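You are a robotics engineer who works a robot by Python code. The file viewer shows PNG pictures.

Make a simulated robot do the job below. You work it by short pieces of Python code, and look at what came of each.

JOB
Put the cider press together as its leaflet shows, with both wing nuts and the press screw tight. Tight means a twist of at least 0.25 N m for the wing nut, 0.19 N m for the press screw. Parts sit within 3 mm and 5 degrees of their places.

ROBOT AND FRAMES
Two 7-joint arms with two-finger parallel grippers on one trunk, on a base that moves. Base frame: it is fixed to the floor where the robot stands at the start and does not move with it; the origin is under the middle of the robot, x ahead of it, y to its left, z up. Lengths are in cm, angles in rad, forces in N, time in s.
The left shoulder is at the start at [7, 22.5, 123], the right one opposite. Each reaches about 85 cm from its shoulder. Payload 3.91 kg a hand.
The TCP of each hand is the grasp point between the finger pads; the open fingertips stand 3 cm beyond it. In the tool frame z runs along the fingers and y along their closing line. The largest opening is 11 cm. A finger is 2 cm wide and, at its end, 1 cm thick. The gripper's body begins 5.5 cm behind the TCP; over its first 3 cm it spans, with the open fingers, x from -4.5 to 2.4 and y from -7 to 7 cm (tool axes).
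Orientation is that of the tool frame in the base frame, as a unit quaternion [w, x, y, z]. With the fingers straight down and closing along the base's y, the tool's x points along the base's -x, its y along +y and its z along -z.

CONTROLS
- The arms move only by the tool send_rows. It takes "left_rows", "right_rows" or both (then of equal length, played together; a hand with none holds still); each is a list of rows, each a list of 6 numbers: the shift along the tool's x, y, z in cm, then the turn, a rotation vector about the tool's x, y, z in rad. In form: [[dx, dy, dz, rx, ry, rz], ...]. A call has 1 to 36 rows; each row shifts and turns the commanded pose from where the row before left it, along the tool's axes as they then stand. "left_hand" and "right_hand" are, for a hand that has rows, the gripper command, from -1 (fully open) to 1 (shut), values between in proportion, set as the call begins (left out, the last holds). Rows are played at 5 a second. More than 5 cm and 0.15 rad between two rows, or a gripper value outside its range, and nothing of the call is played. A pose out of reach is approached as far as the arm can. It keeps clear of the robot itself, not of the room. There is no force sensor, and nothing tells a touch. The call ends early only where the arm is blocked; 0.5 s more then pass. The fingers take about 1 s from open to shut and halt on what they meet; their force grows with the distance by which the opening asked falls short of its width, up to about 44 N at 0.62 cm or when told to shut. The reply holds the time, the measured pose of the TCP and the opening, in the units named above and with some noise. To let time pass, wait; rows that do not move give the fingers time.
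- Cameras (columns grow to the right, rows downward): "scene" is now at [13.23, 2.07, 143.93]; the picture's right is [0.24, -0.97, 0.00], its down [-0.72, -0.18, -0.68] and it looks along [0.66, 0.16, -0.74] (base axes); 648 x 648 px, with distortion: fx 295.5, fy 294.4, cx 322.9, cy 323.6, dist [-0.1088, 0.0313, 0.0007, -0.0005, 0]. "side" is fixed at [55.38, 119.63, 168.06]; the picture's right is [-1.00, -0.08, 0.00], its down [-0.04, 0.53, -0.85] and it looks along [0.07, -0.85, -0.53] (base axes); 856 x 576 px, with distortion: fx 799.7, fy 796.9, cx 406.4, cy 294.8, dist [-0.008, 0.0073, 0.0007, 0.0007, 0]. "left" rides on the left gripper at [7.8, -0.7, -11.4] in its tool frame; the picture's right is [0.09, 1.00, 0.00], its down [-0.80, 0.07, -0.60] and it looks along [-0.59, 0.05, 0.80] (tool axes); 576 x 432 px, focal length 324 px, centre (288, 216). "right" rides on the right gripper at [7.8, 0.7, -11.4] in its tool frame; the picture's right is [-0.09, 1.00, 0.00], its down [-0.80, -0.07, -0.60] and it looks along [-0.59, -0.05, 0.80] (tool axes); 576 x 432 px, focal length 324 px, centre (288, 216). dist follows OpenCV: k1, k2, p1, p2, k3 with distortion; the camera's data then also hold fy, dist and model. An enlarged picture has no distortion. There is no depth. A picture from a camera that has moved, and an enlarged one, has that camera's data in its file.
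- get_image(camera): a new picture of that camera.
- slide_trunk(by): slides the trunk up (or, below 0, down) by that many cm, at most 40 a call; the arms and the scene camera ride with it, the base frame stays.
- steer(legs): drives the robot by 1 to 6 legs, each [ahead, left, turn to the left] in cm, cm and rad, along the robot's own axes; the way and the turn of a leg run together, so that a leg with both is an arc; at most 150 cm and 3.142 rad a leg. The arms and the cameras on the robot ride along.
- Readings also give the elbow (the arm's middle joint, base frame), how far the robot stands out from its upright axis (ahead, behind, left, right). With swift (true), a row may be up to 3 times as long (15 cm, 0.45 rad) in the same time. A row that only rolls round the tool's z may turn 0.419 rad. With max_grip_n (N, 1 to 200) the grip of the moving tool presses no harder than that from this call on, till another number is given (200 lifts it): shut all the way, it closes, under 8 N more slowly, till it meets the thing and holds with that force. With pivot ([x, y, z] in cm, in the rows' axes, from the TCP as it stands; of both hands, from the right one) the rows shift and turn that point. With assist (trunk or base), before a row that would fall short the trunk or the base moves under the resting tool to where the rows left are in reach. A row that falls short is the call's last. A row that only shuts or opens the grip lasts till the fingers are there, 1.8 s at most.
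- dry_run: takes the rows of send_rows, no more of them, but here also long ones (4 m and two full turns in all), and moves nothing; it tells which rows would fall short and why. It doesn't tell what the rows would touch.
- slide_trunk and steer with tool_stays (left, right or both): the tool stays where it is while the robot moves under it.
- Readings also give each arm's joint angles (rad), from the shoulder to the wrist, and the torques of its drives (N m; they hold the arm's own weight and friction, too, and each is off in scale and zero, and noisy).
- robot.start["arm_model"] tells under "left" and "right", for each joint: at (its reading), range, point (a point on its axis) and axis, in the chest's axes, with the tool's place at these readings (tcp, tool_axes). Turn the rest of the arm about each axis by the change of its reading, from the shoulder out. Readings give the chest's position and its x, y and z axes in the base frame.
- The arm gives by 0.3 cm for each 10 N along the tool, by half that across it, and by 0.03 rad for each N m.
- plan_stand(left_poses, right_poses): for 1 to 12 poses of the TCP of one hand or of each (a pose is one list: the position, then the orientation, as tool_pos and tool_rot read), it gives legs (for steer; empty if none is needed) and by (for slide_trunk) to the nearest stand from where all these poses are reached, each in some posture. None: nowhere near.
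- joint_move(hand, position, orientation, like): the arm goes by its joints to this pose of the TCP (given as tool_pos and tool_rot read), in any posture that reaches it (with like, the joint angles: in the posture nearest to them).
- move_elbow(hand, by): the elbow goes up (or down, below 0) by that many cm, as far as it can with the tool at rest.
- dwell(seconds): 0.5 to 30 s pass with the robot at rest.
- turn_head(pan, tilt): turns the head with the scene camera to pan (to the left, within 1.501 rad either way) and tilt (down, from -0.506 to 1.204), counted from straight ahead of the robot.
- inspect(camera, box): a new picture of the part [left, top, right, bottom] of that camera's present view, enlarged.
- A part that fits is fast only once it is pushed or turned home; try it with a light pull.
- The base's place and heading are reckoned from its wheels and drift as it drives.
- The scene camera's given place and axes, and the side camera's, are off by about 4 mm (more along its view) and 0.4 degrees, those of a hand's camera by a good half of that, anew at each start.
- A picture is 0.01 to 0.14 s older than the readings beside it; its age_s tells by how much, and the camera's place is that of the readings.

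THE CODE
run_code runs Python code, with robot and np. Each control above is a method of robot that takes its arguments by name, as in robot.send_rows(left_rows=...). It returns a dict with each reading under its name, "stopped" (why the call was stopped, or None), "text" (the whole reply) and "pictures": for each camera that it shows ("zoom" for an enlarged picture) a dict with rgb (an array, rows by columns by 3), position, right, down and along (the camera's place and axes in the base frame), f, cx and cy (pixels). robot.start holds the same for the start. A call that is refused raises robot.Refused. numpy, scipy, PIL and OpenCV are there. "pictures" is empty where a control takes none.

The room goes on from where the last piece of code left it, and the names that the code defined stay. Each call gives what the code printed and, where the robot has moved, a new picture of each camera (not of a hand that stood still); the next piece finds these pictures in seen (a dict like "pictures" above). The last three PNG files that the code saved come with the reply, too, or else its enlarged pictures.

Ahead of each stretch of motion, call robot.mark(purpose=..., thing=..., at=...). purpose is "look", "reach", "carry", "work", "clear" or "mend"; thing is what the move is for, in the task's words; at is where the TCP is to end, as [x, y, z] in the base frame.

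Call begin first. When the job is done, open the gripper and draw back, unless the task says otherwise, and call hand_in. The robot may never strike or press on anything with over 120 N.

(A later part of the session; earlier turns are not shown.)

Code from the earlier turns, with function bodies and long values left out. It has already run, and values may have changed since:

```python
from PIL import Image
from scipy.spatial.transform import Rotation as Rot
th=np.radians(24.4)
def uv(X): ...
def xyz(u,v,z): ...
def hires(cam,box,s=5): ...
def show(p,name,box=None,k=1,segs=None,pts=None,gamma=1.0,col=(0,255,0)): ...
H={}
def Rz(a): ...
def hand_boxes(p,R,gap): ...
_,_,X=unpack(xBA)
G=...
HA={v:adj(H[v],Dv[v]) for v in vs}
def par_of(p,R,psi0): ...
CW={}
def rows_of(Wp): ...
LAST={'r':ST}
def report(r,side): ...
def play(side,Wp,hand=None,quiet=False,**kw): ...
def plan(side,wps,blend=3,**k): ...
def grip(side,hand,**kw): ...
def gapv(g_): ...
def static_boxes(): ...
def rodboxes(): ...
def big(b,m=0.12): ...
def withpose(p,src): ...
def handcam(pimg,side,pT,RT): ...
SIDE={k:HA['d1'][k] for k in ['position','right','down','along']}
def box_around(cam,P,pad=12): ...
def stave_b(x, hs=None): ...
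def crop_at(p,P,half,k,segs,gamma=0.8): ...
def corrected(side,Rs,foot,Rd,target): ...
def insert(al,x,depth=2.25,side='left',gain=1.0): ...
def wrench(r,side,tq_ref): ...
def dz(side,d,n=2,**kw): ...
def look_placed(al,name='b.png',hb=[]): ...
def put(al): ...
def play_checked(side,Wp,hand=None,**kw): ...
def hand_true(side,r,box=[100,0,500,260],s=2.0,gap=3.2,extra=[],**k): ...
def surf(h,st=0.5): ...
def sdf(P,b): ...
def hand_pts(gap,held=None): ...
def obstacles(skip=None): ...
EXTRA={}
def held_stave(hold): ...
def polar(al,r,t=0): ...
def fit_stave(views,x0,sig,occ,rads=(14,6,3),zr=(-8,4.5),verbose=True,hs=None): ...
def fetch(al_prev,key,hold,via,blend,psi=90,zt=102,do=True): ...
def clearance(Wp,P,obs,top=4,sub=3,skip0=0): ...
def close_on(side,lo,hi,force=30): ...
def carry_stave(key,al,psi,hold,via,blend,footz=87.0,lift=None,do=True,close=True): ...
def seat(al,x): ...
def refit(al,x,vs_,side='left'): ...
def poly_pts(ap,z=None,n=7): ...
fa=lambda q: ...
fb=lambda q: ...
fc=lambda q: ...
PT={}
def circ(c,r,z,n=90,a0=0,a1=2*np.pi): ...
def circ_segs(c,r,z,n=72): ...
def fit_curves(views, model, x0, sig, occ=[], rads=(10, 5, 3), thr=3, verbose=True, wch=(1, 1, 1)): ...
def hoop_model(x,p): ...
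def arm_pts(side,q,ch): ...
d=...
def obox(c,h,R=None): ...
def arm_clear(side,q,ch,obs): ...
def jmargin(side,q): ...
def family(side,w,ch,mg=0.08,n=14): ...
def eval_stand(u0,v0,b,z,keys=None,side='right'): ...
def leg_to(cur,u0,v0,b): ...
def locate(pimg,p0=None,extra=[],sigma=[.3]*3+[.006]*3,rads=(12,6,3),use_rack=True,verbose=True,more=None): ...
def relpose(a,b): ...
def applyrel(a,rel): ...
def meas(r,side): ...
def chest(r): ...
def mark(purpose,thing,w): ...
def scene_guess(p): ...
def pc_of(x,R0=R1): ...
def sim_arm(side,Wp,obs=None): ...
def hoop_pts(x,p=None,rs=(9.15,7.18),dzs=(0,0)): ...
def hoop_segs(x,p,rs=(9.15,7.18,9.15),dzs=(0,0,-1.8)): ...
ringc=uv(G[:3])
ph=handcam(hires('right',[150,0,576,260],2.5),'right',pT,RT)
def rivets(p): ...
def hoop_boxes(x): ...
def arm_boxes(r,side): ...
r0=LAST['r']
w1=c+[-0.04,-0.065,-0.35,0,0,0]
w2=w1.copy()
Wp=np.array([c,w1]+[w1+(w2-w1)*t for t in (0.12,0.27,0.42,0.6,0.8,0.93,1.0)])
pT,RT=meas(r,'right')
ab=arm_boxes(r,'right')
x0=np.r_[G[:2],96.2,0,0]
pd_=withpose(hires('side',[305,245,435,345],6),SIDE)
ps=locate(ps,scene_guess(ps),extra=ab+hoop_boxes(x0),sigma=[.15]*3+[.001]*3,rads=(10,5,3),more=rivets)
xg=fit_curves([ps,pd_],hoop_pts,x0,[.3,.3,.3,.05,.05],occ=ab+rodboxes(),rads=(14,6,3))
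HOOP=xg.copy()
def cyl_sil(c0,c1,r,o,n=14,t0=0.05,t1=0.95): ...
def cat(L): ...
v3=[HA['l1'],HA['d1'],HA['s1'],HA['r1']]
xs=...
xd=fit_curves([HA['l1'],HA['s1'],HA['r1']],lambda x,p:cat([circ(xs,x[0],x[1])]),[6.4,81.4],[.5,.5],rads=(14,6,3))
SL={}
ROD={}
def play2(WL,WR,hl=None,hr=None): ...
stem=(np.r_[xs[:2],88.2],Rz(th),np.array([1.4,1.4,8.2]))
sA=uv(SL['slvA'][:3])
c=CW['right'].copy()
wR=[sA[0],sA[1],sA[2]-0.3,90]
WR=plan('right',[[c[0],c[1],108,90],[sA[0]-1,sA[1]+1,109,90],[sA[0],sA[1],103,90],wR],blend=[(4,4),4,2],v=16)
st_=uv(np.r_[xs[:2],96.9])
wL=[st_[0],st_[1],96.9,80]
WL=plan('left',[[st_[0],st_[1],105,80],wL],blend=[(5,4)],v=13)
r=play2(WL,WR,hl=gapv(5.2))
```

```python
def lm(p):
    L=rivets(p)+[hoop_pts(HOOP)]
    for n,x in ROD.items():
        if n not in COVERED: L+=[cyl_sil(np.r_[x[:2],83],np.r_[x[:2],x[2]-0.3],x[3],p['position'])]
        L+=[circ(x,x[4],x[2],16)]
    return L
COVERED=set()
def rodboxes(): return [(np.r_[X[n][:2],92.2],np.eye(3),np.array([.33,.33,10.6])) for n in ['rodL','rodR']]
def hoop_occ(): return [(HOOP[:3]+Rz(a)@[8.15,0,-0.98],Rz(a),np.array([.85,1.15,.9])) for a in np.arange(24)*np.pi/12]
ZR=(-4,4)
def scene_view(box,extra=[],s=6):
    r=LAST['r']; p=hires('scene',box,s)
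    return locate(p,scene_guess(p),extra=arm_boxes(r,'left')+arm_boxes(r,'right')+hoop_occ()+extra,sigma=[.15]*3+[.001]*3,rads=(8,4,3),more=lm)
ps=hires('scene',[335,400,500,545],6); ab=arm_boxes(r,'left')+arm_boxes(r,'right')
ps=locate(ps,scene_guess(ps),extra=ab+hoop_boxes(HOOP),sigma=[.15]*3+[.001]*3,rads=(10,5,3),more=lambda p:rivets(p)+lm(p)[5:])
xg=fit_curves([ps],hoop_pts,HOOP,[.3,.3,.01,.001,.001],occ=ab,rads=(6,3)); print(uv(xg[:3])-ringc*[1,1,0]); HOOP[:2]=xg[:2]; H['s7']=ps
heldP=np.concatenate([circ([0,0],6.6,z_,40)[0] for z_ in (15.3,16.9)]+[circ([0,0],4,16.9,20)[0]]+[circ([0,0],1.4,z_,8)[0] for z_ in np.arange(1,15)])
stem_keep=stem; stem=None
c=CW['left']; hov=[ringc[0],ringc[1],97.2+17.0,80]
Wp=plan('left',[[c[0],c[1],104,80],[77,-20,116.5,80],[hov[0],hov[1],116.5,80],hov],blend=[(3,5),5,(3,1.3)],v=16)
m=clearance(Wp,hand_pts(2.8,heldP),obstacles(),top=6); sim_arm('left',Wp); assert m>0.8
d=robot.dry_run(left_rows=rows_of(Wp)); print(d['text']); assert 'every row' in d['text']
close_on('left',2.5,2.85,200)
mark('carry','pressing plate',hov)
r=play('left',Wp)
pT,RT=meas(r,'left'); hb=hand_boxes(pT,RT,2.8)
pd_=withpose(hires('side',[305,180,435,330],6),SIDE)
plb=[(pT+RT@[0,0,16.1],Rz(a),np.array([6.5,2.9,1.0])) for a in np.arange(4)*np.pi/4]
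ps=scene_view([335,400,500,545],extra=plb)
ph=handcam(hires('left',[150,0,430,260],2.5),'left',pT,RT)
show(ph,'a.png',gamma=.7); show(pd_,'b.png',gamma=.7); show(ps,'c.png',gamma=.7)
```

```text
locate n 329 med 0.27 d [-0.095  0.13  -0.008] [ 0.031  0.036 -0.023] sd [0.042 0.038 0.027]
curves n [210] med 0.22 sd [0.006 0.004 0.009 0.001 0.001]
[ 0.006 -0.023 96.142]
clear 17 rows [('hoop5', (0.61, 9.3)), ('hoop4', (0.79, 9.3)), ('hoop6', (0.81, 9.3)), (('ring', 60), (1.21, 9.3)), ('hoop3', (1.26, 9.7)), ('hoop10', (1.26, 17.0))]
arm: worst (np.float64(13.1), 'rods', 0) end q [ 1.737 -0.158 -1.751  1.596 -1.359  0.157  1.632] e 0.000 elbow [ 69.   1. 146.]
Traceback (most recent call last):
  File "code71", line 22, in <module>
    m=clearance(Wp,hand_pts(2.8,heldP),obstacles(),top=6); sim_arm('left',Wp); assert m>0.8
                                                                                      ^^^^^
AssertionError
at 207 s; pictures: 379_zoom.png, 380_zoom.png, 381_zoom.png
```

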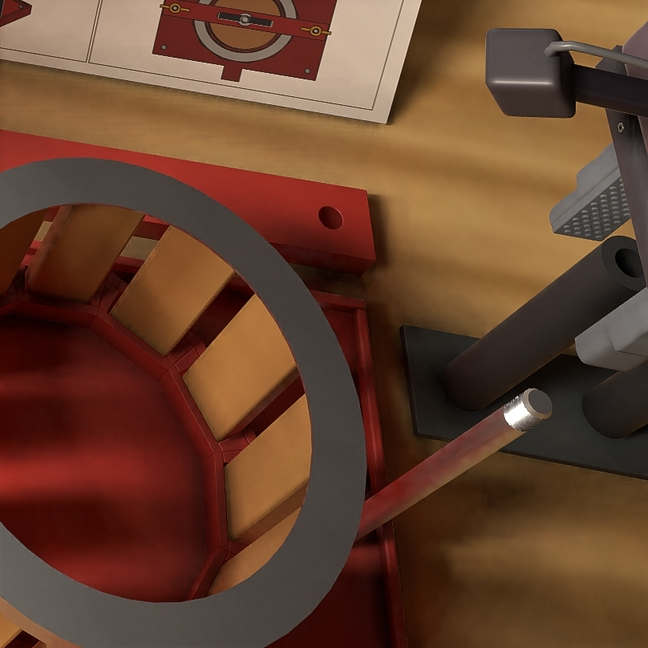

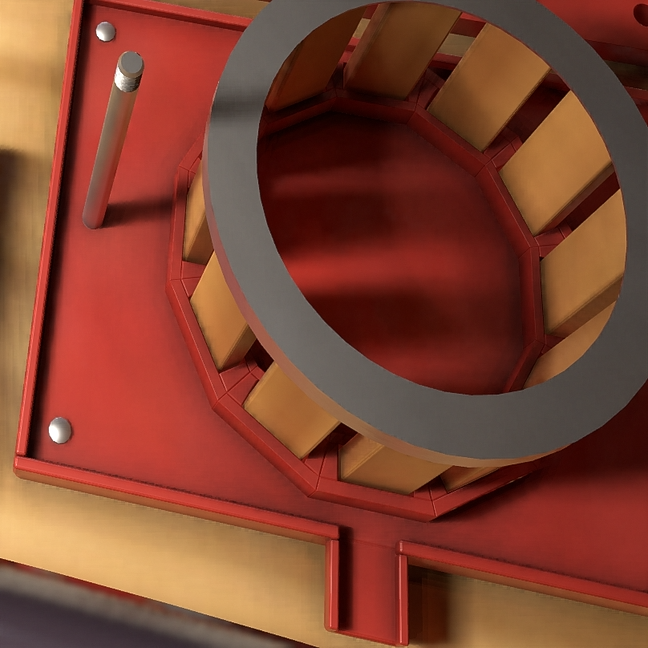

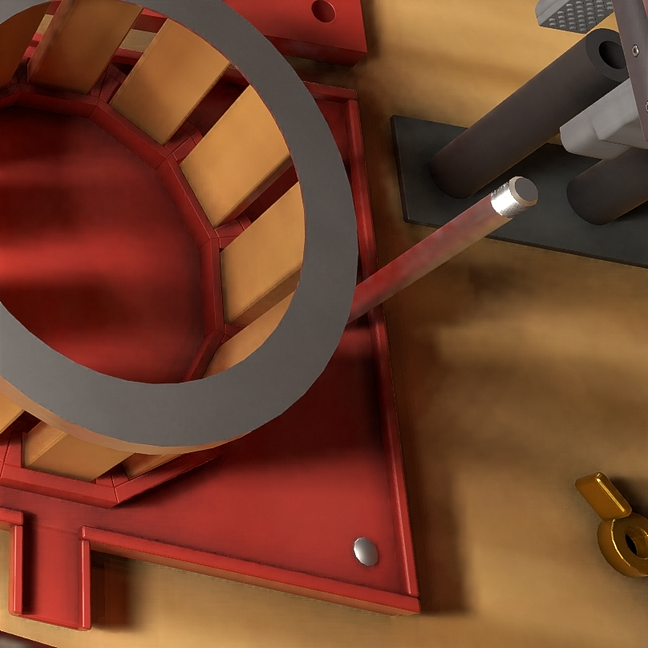

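```python
Wp=plan('left',[[c[0],c[1],108,80],[77.5,-13,117,80],[75,-22,117,80],[hov[0],hov[1],116.7,80],hov],blend=[(5,5),4,4,(3,1.3)],v=16)
m=clearance(Wp,hand_pts(2.8,heldP),obstacles(),top=6); sim_arm('left',Wp); assert m>0.9
d=robot.dry_run(left_rows=rows_of(Wp)); print(d['text']); assert 'every row' in d['text']
close_on('left',2.5,2.85,200)
mark('carry','pressing plate',hov)
r=play('left',Wp)
pT,RT=meas(r,'left'); hb=hand_boxes(pT,RT,2.8)
pd_=withpose(hires('side',[305,180,435,330],6),SIDE)
plb=[(pT+RT@[0,0,16.1],Rz(a),np.array([6.5,2.9,1.0])) for a in np.arange(4)*np.pi/4]
ps=scene_view([335,400,500,545],extra=plb)
ph=handcam(hires('left',[150,0,430,260],2.5),'left',pT,RT)
show(ph,'a.png',gamma=.7); show(pd_,'b.png',gamma=.7); show(ps,'c.png',gamma=.7)
```

```text
clear 18 rows [('hoop10', (1.26, 18.0)), ('hoop7', (1.27, 18.0)), ('hoop8', (1.27, 18.0)), ('hoop9', (1.27, 18.0)), ('hoop11', (1.27, 18.0)), ('hoop12', (1.27, 18.0))]
arm: worst (np.float64(13.1), 'rods', 0) end q [ 1.741 -0.158 -1.754  1.597 -1.355  0.161  1.634] e 0.000 elbow [ 69.   1. 146.]
every row is in reach
grip: gap 2.72 after 1.1 s
left t 212.1 stop None meas [ 66.661 -27.322 113.9    79.768   0.251  -0.051] err [-0.023  0.125 -0.3   -0.232  0.251 -0.051] gap 2.72 q [ 1.88 -0.18 -1.87  1.65 -1.19  0.27  1.71] elb [ 68.   0. 150.] chest z 141.81
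locate n 373 med 0.2 d [-0.118  0.185  0.006] [-0.009  0.019 -0.044] sd [0.035 0.035 0.023]
at 212 s; pictures: scene, left, side, a.png, b.png, c.png
```

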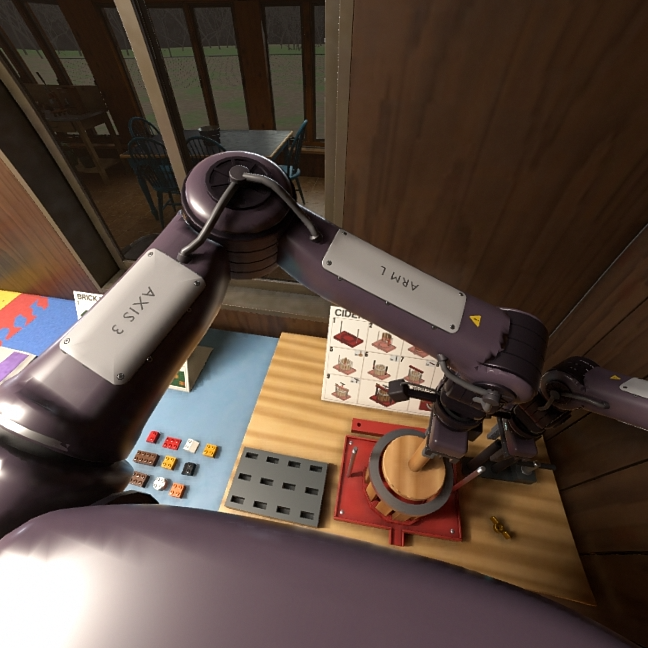

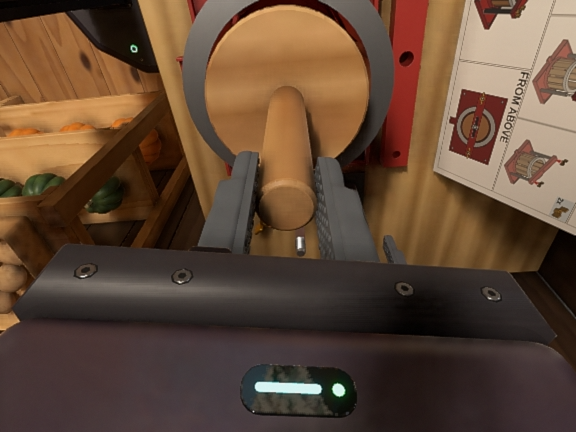

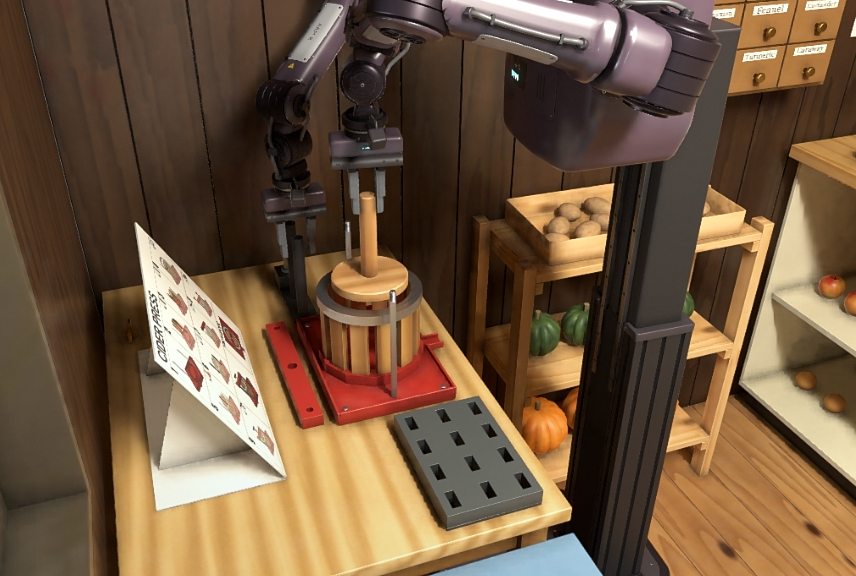

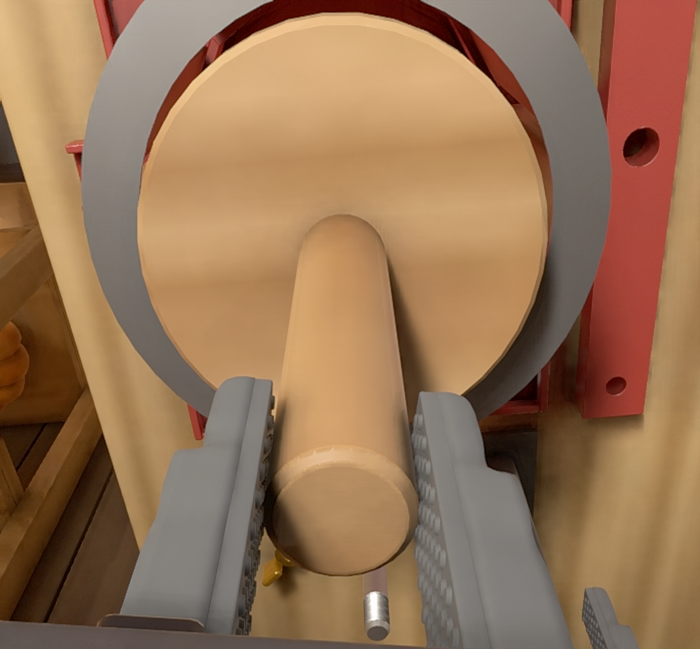

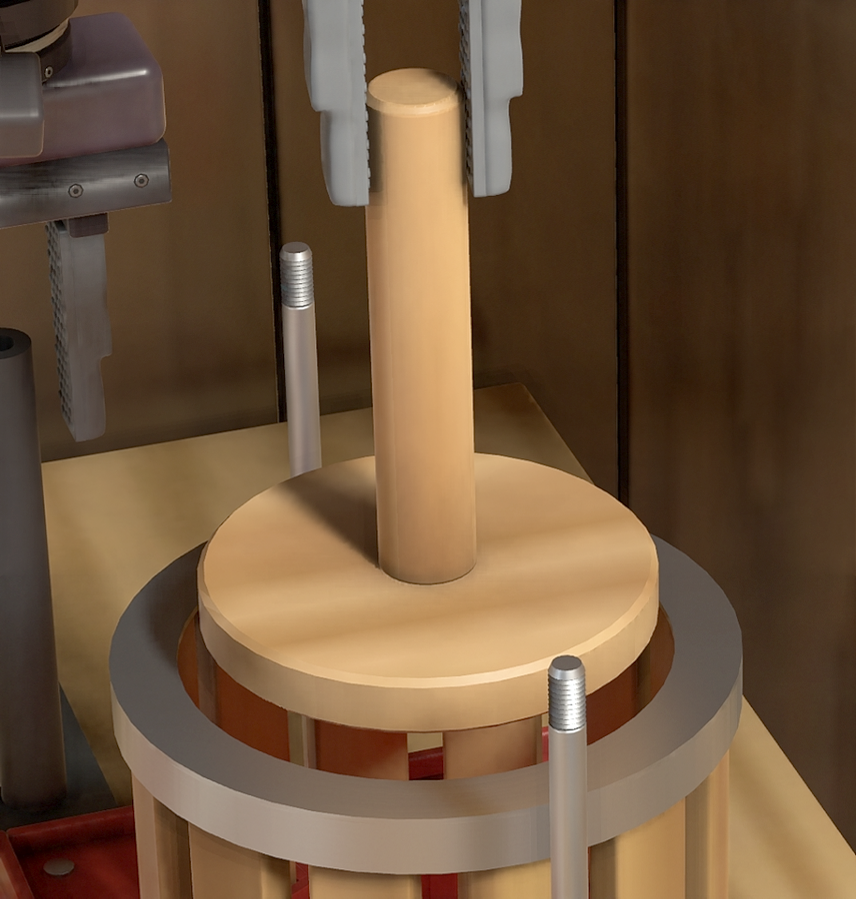

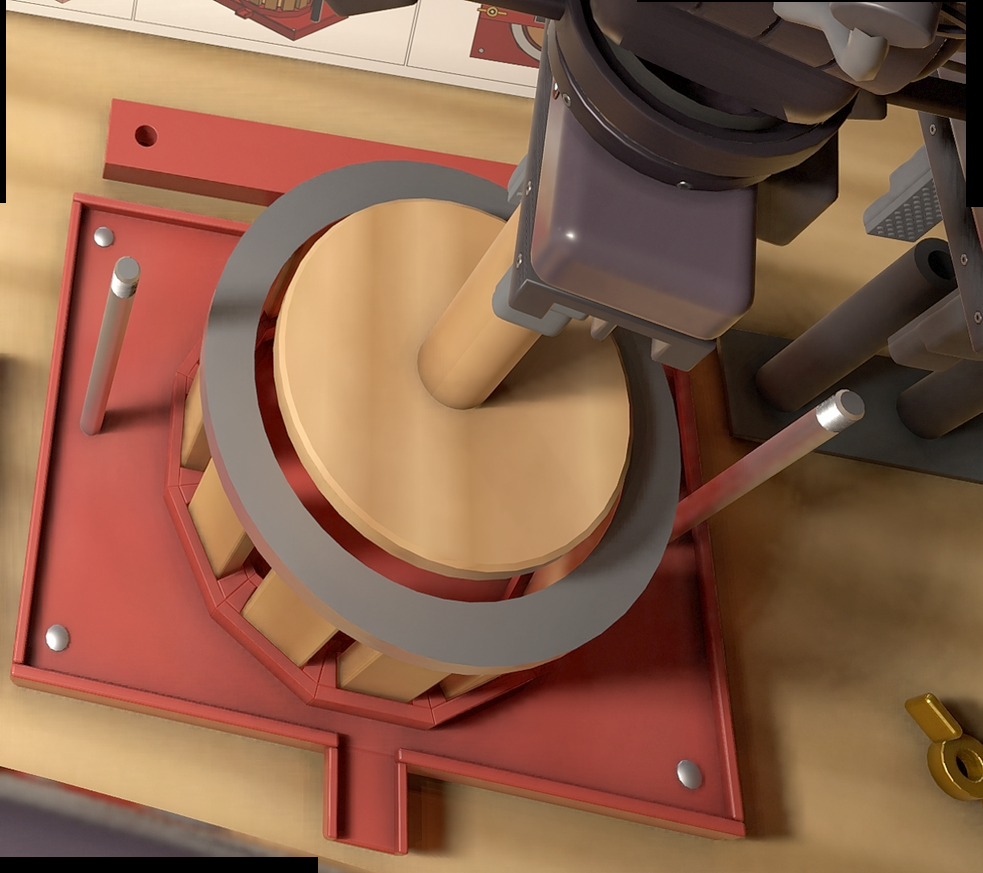

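```python
def axis_of(x): return Rot.from_rotvec([x[3],x[4],0]).as_matrix()
def circ3(x,r_,z_,n=24,side=None,o=None):
    P,T=circ([0,0],r_,z_,n); R=axis_of(x); Pw=x[:3]+P@R.T; Tw=T@R.T
    if side is not None:  # keep far (-1) or near (+1) half, by fixed count
        d=(o-x[:3])@R; a0=np.arctan2(d[1],d[0])+(0 if side>0 else np.pi); P,T=circ([0,0],r_,z_,n,a0-1.35,a0+1.35); Pw=x[:3]+P@R.T; Tw=T@R.T
    return Pw,Tw
def plate_m(x,p):
    R=axis_of(x); o=p['position']
    return cat([cyl_sil(x[:3]+R[:,2]*2,x[:3]+R[:,2]*16,1.4,o,24),circ3(x,6.55,1.62,30,-1,o),circ3(x,6.58,0.05,30,1,o)])
x0=np.r_[pT+RT@[0,0,16.85],0,0]
xp=fit_curves([pd_,ps],plate_m,x0,[.3,.3,.3,.02,.02],occ=hb+rodboxes(),rads=(12,6,3))
print(uv(xp[:3])-ringc*[1,1,0],np.degrees(uv(axis_of(xp)[:,2])[:2]))
def pl_segs(x,p):
    P,T=plate_m(x,p); return [(a-0.15*t,a+0.15*t) for a,t in zip(P,T)]
show(pd_,'a.png',gamma=.7,segs=pl_segs(xp,pd_))
w1=corrected('left',axis_of(xp),xp[:3],np.eye(3),np.r_[G[:2],xp[2]-0.4]); w2=w1.copy(); w2[2]-=(xp[2]-0.4-81.91)-0.0
print(w1,w2)
Wp=plan('left',[w1,w2+[0,0,2.6,0,0,0]],blend=0.1,v=9)
assert np.abs(uv(xp[:3])-ringc)[:2].max()<0.5
mark('carry','lower the plate into the basket',w2); r0=LAST['r']
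r=play_checked('left',Wp); print(wrench(r,'left',np.array(r0['left_joint torques'])))
pT,RT=meas(r,'left'); hb=hand_boxes(pT,RT,2.8)
pd_=withpose(hires('side',[305,230,435,330],6),SIDE)
ph=handcam(hires('left',[110,0,470,260],2.5),'left',pT,RT)
show(ph,'b.png',gamma=.7); show(pd_,'c.png',gamma=.7)
```

```text
curves n [88, 67] med 0.22 sd [0.007 0.008 0.008 0.001 0.001]
[-0.111  0.001 97.293] [ 0.076 -0.033]
[ 66.774 -27.438 113.8    80.     -0.08   -0.02 ] [ 66.774 -27.438  98.817  80.     -0.08   -0.02 ]
left t 214.7 stop None meas [ 66.87  -27.393 101.25   79.768   0.251  -0.051] err [ 0.097  0.045 -0.167 -0.232  0.331 -0.032] gap 2.72 q [ 1.59 -0.26 -2.07  1.47 -1.07  0.06  1.62] elb [ 68.  -2. 141.] chest z 141.96
[-4.509  0.914  0.798 -0.098 -0.859  0.034]
at 215 s; pictures: scene, left, side, a.png, b.png, c.png
```

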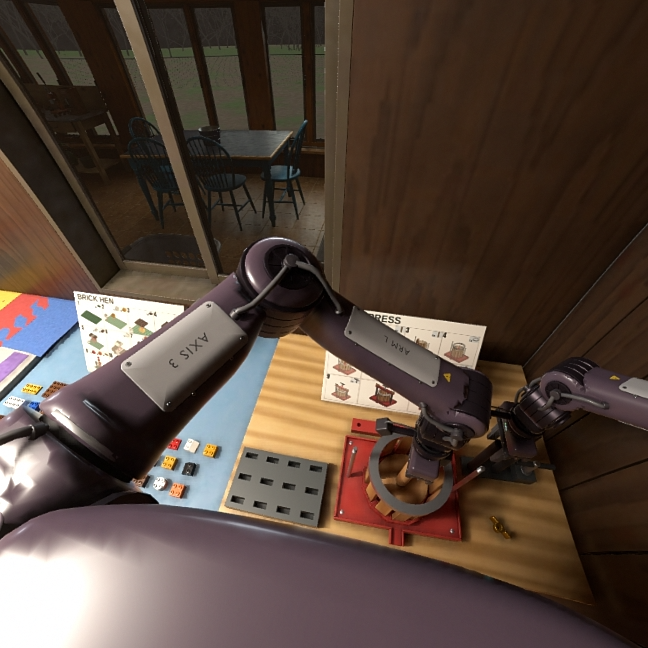

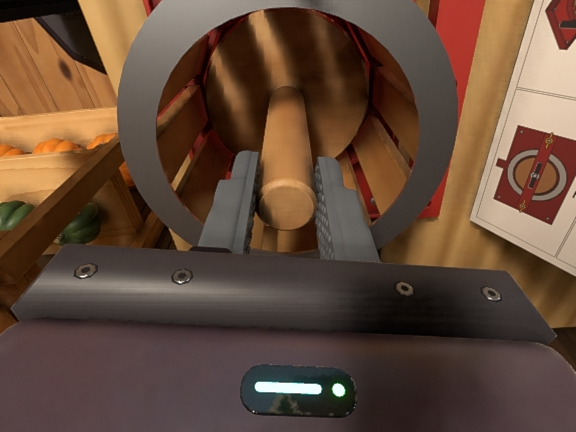

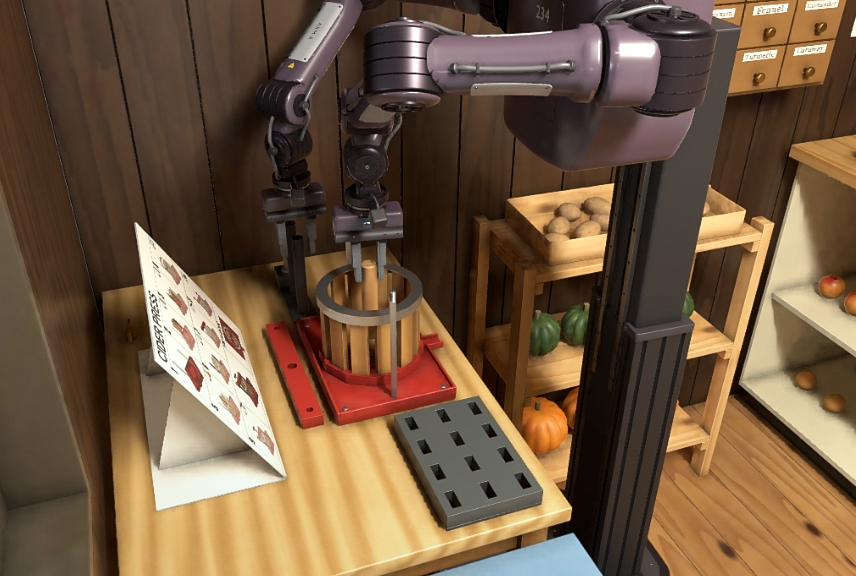

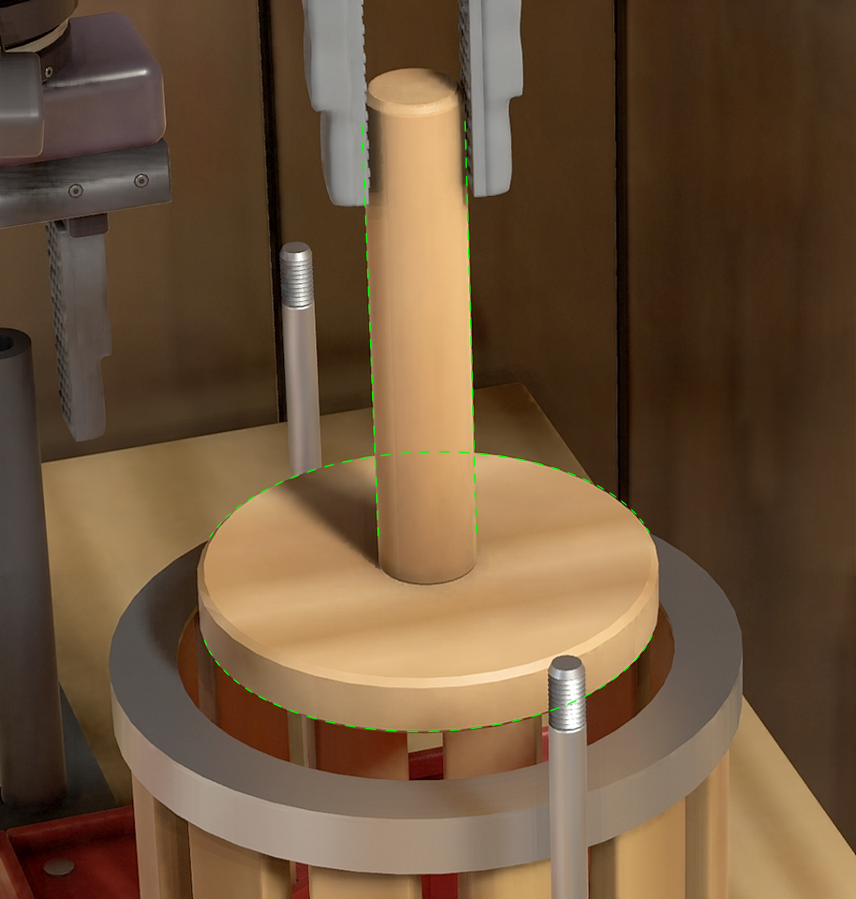

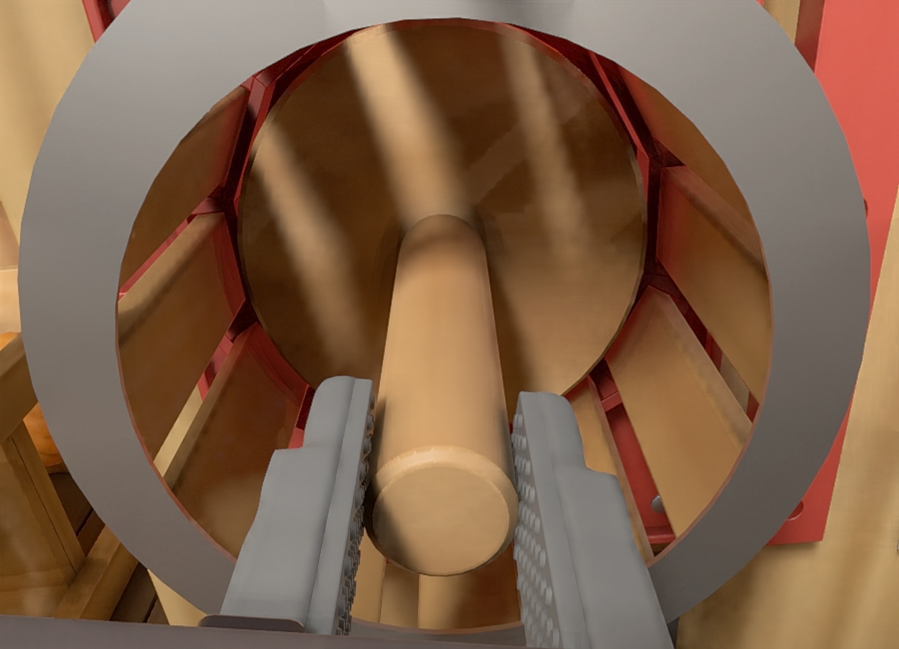

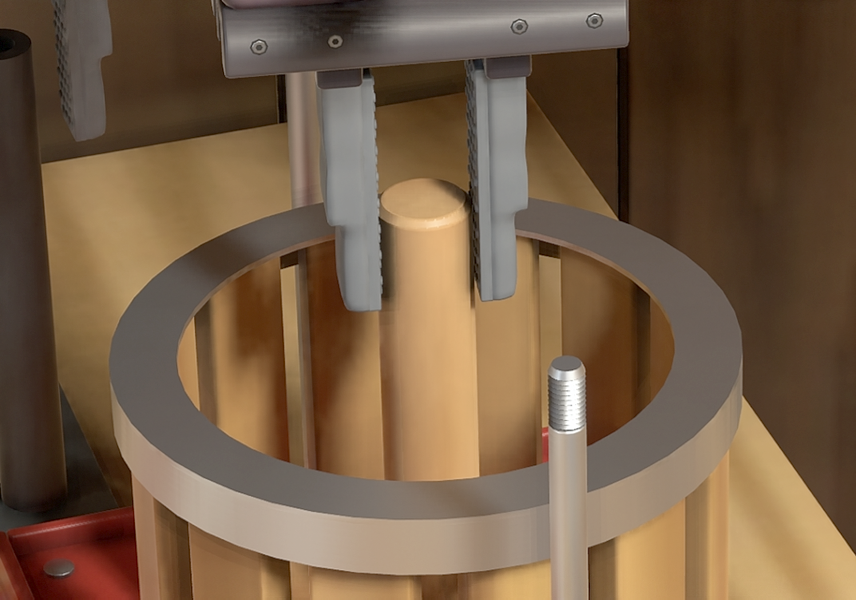

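```python
plb=[(pT+RT@[0,0,16.1],Rz(a),np.array([6.5,2.9,1.0])) for a in np.arange(4)*np.pi/4]+[(pT+RT@[0,0,8],RT,np.array([1.5,1.5,8]))]
ph1=locate(ph,extra=hb[:3]+hoop_occ()+plb,sigma=[.2]*3+[.003]*3,rads=(14,7,3),more=lm)
def plate_m2(x,p):
    R=axis_of(x); o=p['position']
    return cat([cyl_sil(x[:3]+R[:,2]*2,x[:3]+R[:,2]*16,1.4,o,24),circ3(x,6.58,1.55,60)])
x0=np.r_[G[:2],84.5,0,0]
xp=fit_curves([pd_,ph1],plate_m2,x0,[.3,.3,.05,.003,.003],occ=hb[:3]+hoop_occ()+[big(b) for b in static_boxes()],rads=(8,4,3),thr=2)
off=uv(xp[:3])-ringc*[1,1,0]; print(off,np.degrees(uv(axis_of(xp)[:,2])[:2]))
assert np.abs(off[:2]).max()<0.3
c=CW['left'].copy(); w1=c-[off[0],off[1],0.25,0,0,0]; w2=w1.copy(); w2[2]=c[2]-2.6-0.1
r0=LAST['r']; r=play('left',np.array([c,w1]+[w1+(w2-w1)*t for t in (0.2,0.45,0.7,0.9,1.0)])); print(wrench(r,'left',np.array(r0['left_joint torques'])))
```

```text
locate n 237 med 0.39 d [-0.258  0.053 -0.013] [ 0.365 -0.051 -0.008] sd [0.017 0.014 0.009]
curves n [18, 66] med 0.41 sd [0.007 0.011 0.028 0.002 0.001]
[-0.053  0.057 84.526] [ 0.038 -0.127]
left t 216.2 stop None meas [ 66.838 -27.368  98.75   79.768   0.251  -0.051] err [ 0.011  0.127  0.033 -0.232  0.331 -0.032] gap 2.72 q [ 1.48 -0.26 -2.06  1.39 -1.1  -0.01  1.54] elb [ 68.  -2. 138.] chest z 141.86
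[-2.08   2.013 -0.999 -0.606 -0.509 -0.046]
at 216 s; pictures: scene, left, side
```

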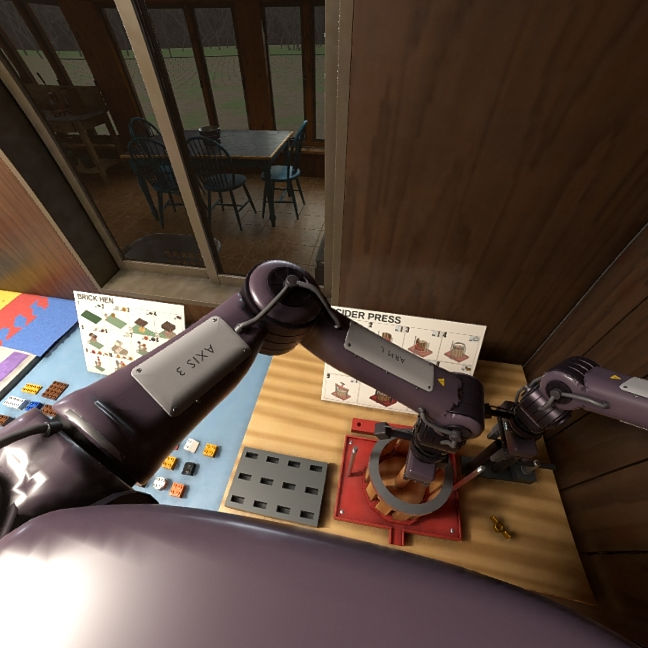

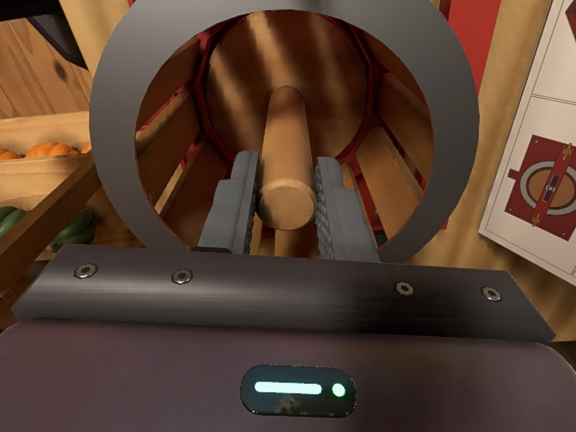

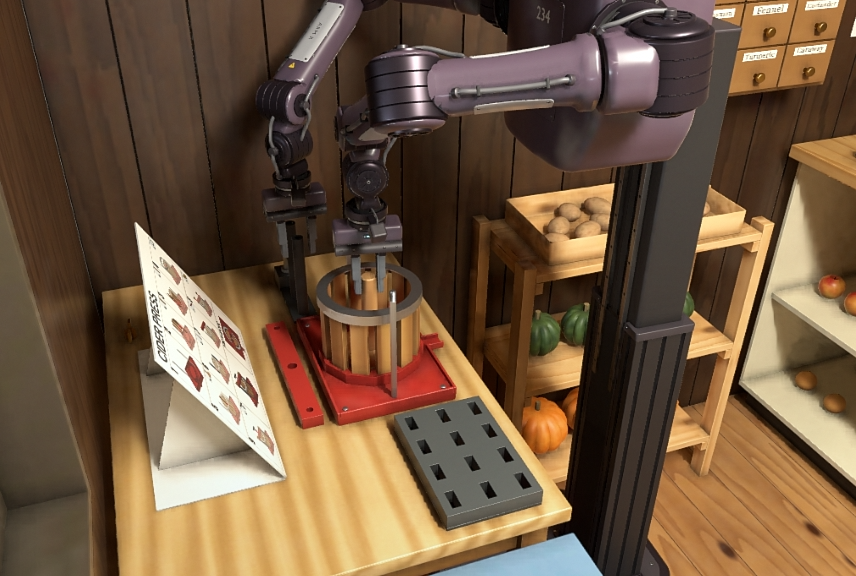

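```python
stem=(np.r_[G[:2],90.15],Rz(th),np.array([1.4,1.4,8.2]))
c=CW['left'].copy()
Wp=plan('left',[[c[0],c[1],109,80],[65,-10,109,80],[63,20,107,80]],blend=[(4,4),5],v=20)
m=clearance(Wp,hand_pts(5.2),obstacles()); assert m>0.6
mark('clear','let go of the plate',Wp[-1]); grip('left',gapv(5.2),quiet=True)
r=play_checked('left',Wp)
pd_=withpose(hires('side',[305,230,435,330],6),SIDE); ps=scene_view([335,400,500,545])
def stem_m(x,p): return cat([cyl_sil(np.r_[x[:2],90],np.r_[x[:2],x[2]-0.3],1.4,p['position'],16),circ3(np.r_[x[:3],0,0],1.3,-0.05,12,-1,p['position'])])
xs2=fit_curves([pd_,ps],stem_m,np.r_[G[:2],98.35],[.3,.3,.3],occ=hoop_occ(),rads=(8,4,3)); print(uv(xs2)-ringc*[1,1,0]); H['s8']=ps; H['d8']=pd_
show(ps,'a.png',gamma=.7)
```

```text
clear 18 rows [('stem', (0.83, 0.0)), ('rodL', (3.09, 7.7)), ('hoop0', (3.19, 0.0)), ('hoop2', (3.19, 0.0))]
left t 221.3 stop None meas [ 63.196  20.289 106.95   79.768   0.251  -0.051] err [ 0.196  0.289 -0.05  -0.232  0.251 -0.051] gap 5.21 q [ 1.82  1.61 -2.18  2.28 -1.3  -0.24  0.52] elb [ 43.  39. 141.] chest z 142.15
locate n 612 med 0.29 d [-0.144  0.139  0.005] [ 0.024  0.003 -0.024] sd [0.032 0.03  0.02 ]
curves n [35, 35] med 0.13 sd [0.006 0.007 0.017]
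[ 0.095 -0.08  98.51 ]
at 221 s; pictures: scene, left, side, a.png
```

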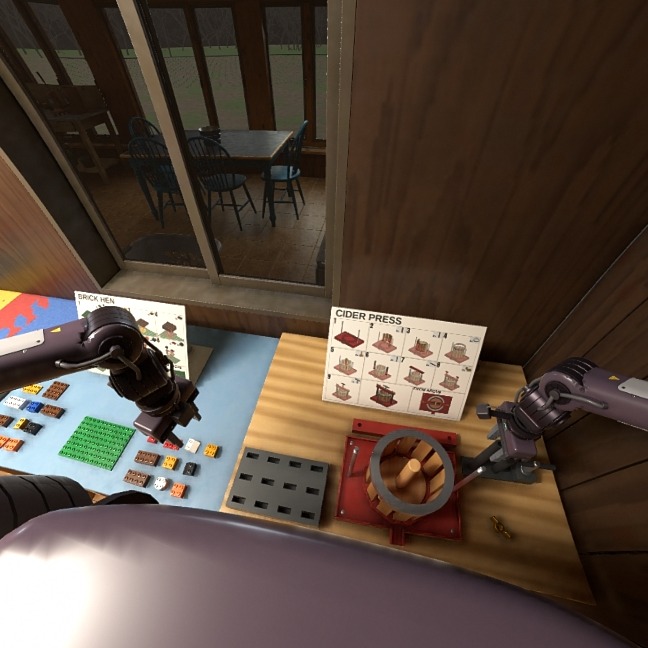

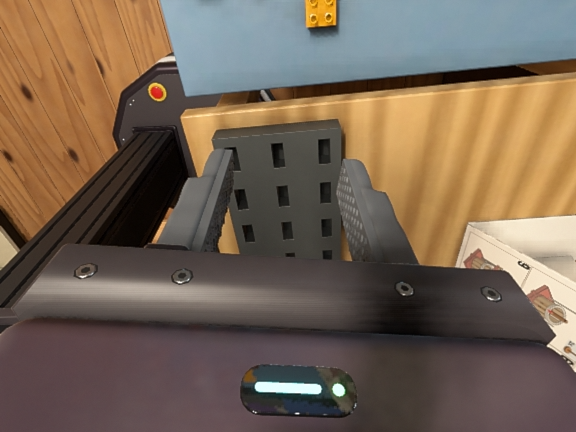

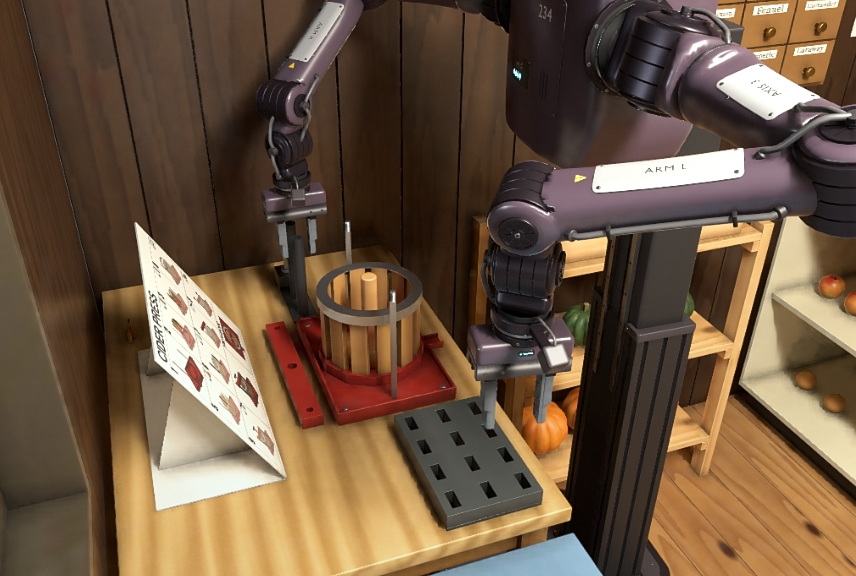

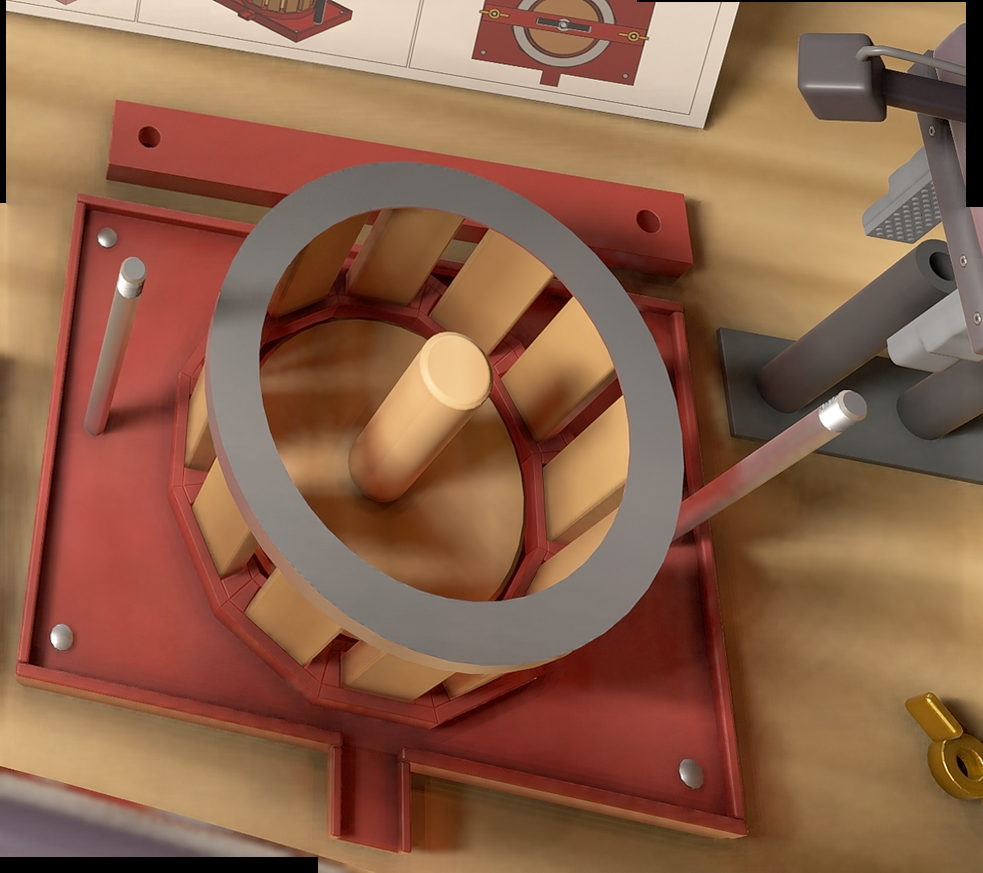

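```python
stem=(np.r_[xs2[:2],90.15],Rz(th),np.array([1.4,1.4,8.25]))
def held_cyl(r_,z0,z1): return np.concatenate([circ([0,0],r_,z_,10)[0] for z_ in np.linspace(z0,z1,int(abs(z1-z0))+2)])
rl=uv(ROD['rodL'][:3]); rr_=uv(ROD['rodR'][:3]); c=CW['right'].copy(); EXTRA.pop('slvA')
LS=17.2; hov=[rl[0],rl[1],rl[2]+0.8+LS-0.3,90]
Wp=plan('right',[[c[0],c[1],115.5,90],[71,-33,122.5,90],[hov[0],hov[1],122.8,90],hov],blend=[(4,4),5,(3,1.2)],v=16)
m=clearance(Wp,hand_pts(2.2,held_cyl(1.09,-0.3,16.9)),obstacles(),top=5); sim_arm('right',Wp)
d=robot.dry_run(right_rows=rows_of(Wp)); print(d['text']); assert 'every row' in d['text'] and m>0.6
close_on('right',1.9,2.2,200)
mark('carry','sleeve to the left rod',hov)
r=play('right',Wp)
def tube_m(x,p,L=17.2):
    R=axis_of(x); o=p['position']
    return cat([cyl_sil(x[:3],x[:3]+R[:,2]*13.5,1.09,o,26,0.02,0.98),circ3(x,1.09,0,14,1,o)])
def look_tube(rod):
    r=LAST['r']; pT,RT=meas(r,'right'); hb=hand_boxes(pT,RT,2.2); T0=ROD[rod][:3]; tb=(pT+RT@[0,0,8.3],RT,np.array([1.2,1.2,8.7]))
    pd_=withpose(hires('side',box_around('side',[T0-[0,0,3],T0+[0,0,18]],pad=8),6),SIDE)
    ps=scene_view([335,400,500,545],extra=[tb])
    ph=handcam(hires('right',[130,0,450,260],2.5),'right',pT,RT)
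    ph=locate(ph,extra=hb[:3]+hoop_occ()+[tb],sigma=[.2]*3+[.003]*3,rads=(12,6,3),more=lm)
    x0=np.r_[pT+RT@[0,0,16.9],0,0]; ab=arm_boxes(r,'right')
    x1=fit_curves([pd_,ps],tube_m,x0,[.3,.3,.3,.02,.02],occ=ab,rads=(12,6,3),thr=2)
    x2=fit_curves([pd_,ph],tube_m,x1,[.3,.3,.3,.02,.02],occ=hb[:3],rads=(6,3),thr=2)
    for x in (x1,x2): print('foot-rod',uv(x[:3]-T0),'lean',np.degrees(uv(axis_of(x)[:,2])[:2]),'in tool',RT.T@(x[:3]-pT))
    P=[]
    for p in (ph,pd_,ps):
        Pp,Tt=cat([tube_m(x1,p),lm(p)[-1],lm(p)[-2],lm(p)[-3]]); P.append(crop_at(p,T0+[0,0,1.5],(200,300),{'side':2.2,'scene':3}.get(p['cam'],2.5),[(a-0.1*t,a+0.1*t) for a,t in zip(Pp,Tt)],gamma=.6))
    Image.fromarray(np.concatenate(P,1)).save('a.png')
    return x1,x2
x1,x2=look_tube('rodL')
```

```text
clear 20 rows [('rodL', (0.9, 20.0)), ('slvB', (4.23, 0.0)), ('rodR', (4.3, 10.3)), ('beam', (5.38, 1.7)), ('hoop21', (7.05, 10.0))]
arm: worst (np.float64(4.1), 'wallR', 7) end q [ 1.997  0.245 -1.79   2.053 -1.278  0.314 -1.385] e 0.000 elbow [ 65. -43. 154.]
every row is in reach
grip: gap 2.08 after 0.9 s
right t 227.3 stop None meas [ 66.828 -14.771 120.64   89.629   0.255  -0.029] err [ 0.142 -0.129  0.002 -0.371  0.255 -0.029] gap 2.08 q [ 2.1   0.24 -1.87  2.08 -1.17  0.36 -1.35] elb [ 64. -43. 156.] chest z 141.98
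locate n 562 med 0.25 d [-0.151  0.143  0.002] [ 0.022 -0.009 -0.01 ] sd [0.035 0.033 0.021]
locate n 232 med 0.26 d [-0.096  0.097 -0.028] [0.191 0.067 0.247] sd [0.039 0.043 0.032]
curves n [60, 29] med 0.23 sd [0.007 0.012 0.01  0.005 0.001]
curves n [57, 50] med 0.17 sd [0.006 0.013 0.013 0.003 0.001]
foot-rod [ 0.109 -0.259  0.878] lean [ 0.054 -0.   ] in tool [-0.122  0.043 16.824]
foot-rod [ 0.102 -0.263  0.875] lean [0.08  0.138] in tool [-0.126  0.036 16.827]
at 227 s; pictures: scene, right, side, a.png
```

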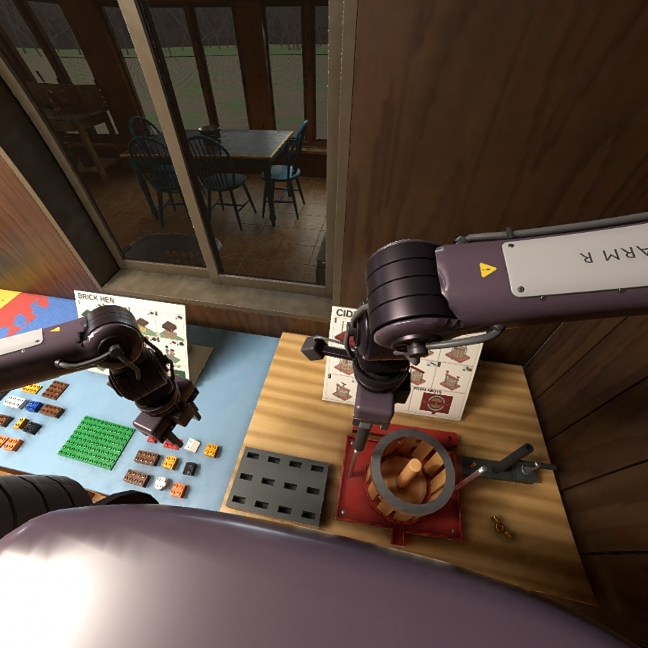

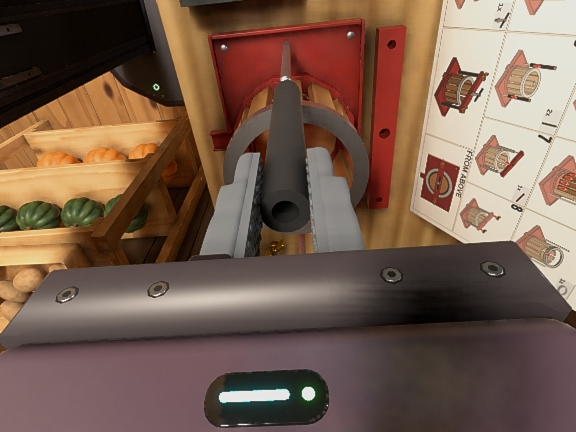

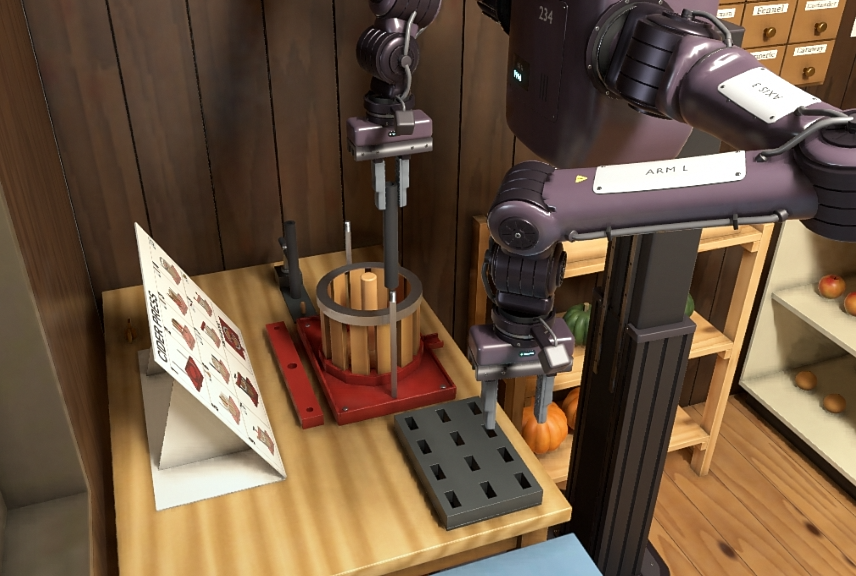

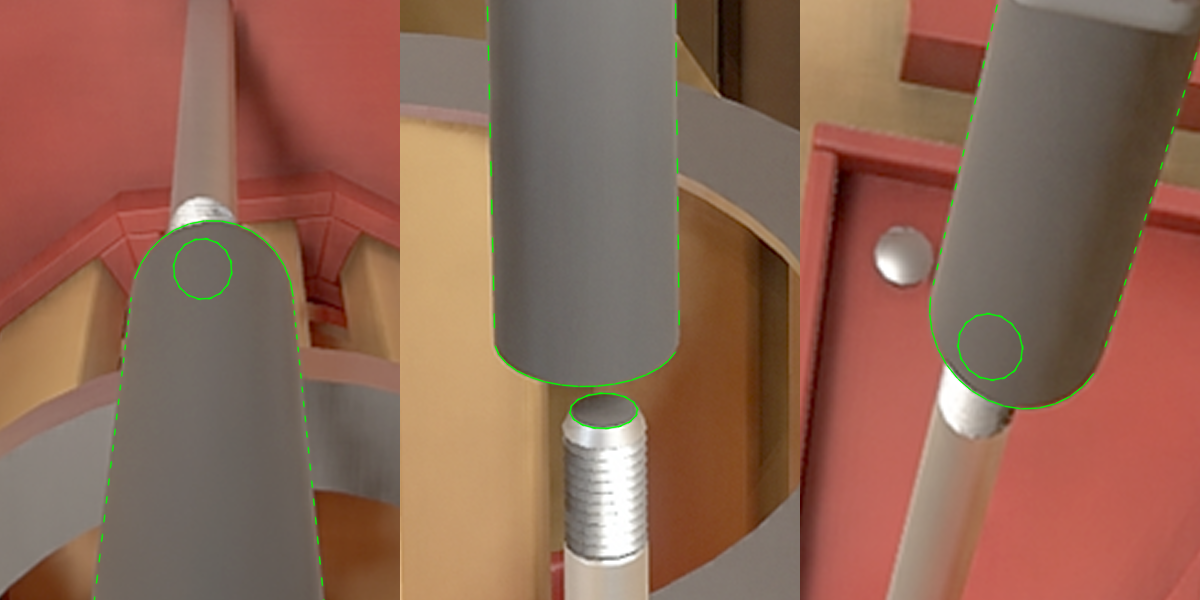

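```python
def slide_tube(rod,x):
    T0=ROD[rod][:3]; c=CW['right'].copy(); xx=x.copy(); xx[3:5]*=0.7; h=x[2]-T0[2]
    w1=corrected('right',axis_of(xx),x[:3],np.eye(3),T0+[0,0,0.45]); w2=w1.copy(); w2[2]-=2.2; w3=w1.copy(); w3[2]-=0.45+(T0[2]-81.91)+0.08
    mark('work','slide the sleeve down the rod',w3); r0=LAST['r']
    r=play('right',np.array([c,w1]+[w1+(w2-w1)*t for t in (0.15,0.4,0.7,1.0)]))
    F=wrench(r,'right',np.array(r0['right_joint torques'])); print(F)
    assert abs(F[2])<9 and abs(par_of(*meas(r,'right'),90)[2]-w2[2])<0.45
    Wp=plan('right',[w3+[0,0,1.2,0,0,0]],v=11); Wp=np.r_[Wp[:-1],[w3+[0,0,d,0,0,0] for d in (1.1,0.5,0.15,0)]]
    r=play_checked('right',Wp); return r
r=slide_tube('rodL',(x1+x2)/2)
pd_=withpose(hires('side',[340,290,450,420],6),SIDE); show(pd_,'a.png',gamma=.7,segs=circ_segs(ROD['rodL'],1.09,81.91)+circ_segs(ROD['rodL'],1.09,99.1))
```

```text
right t 228.8 stop None meas [ 66.71  -14.522 117.96   89.883   0.159   0.034] err [ 0.143 -0.126 -0.051 -0.117  0.205 -0.015] gap 2.08 q [ 2.04  0.21 -1.91  2.07 -1.14  0.3  -1.35] elb [ 64. -42. 155.] chest z 141.98
[-0.734 -0.151 -0.068  0.092 -0.199  0.001]
right t 231.9 stop None meas [ 66.754 -14.399  98.78   89.787   0.255  -0.029] err [ 0.187 -0.003  0.127 -0.213  0.301 -0.077] gap 2.08 q [ 1.65  0.04 -2.24  1.8  -0.91 -0.07 -1.48] elb [ 68. -37. 143.] chest z 141.99
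at 232 s; pictures: scene, right, side, a.png
```

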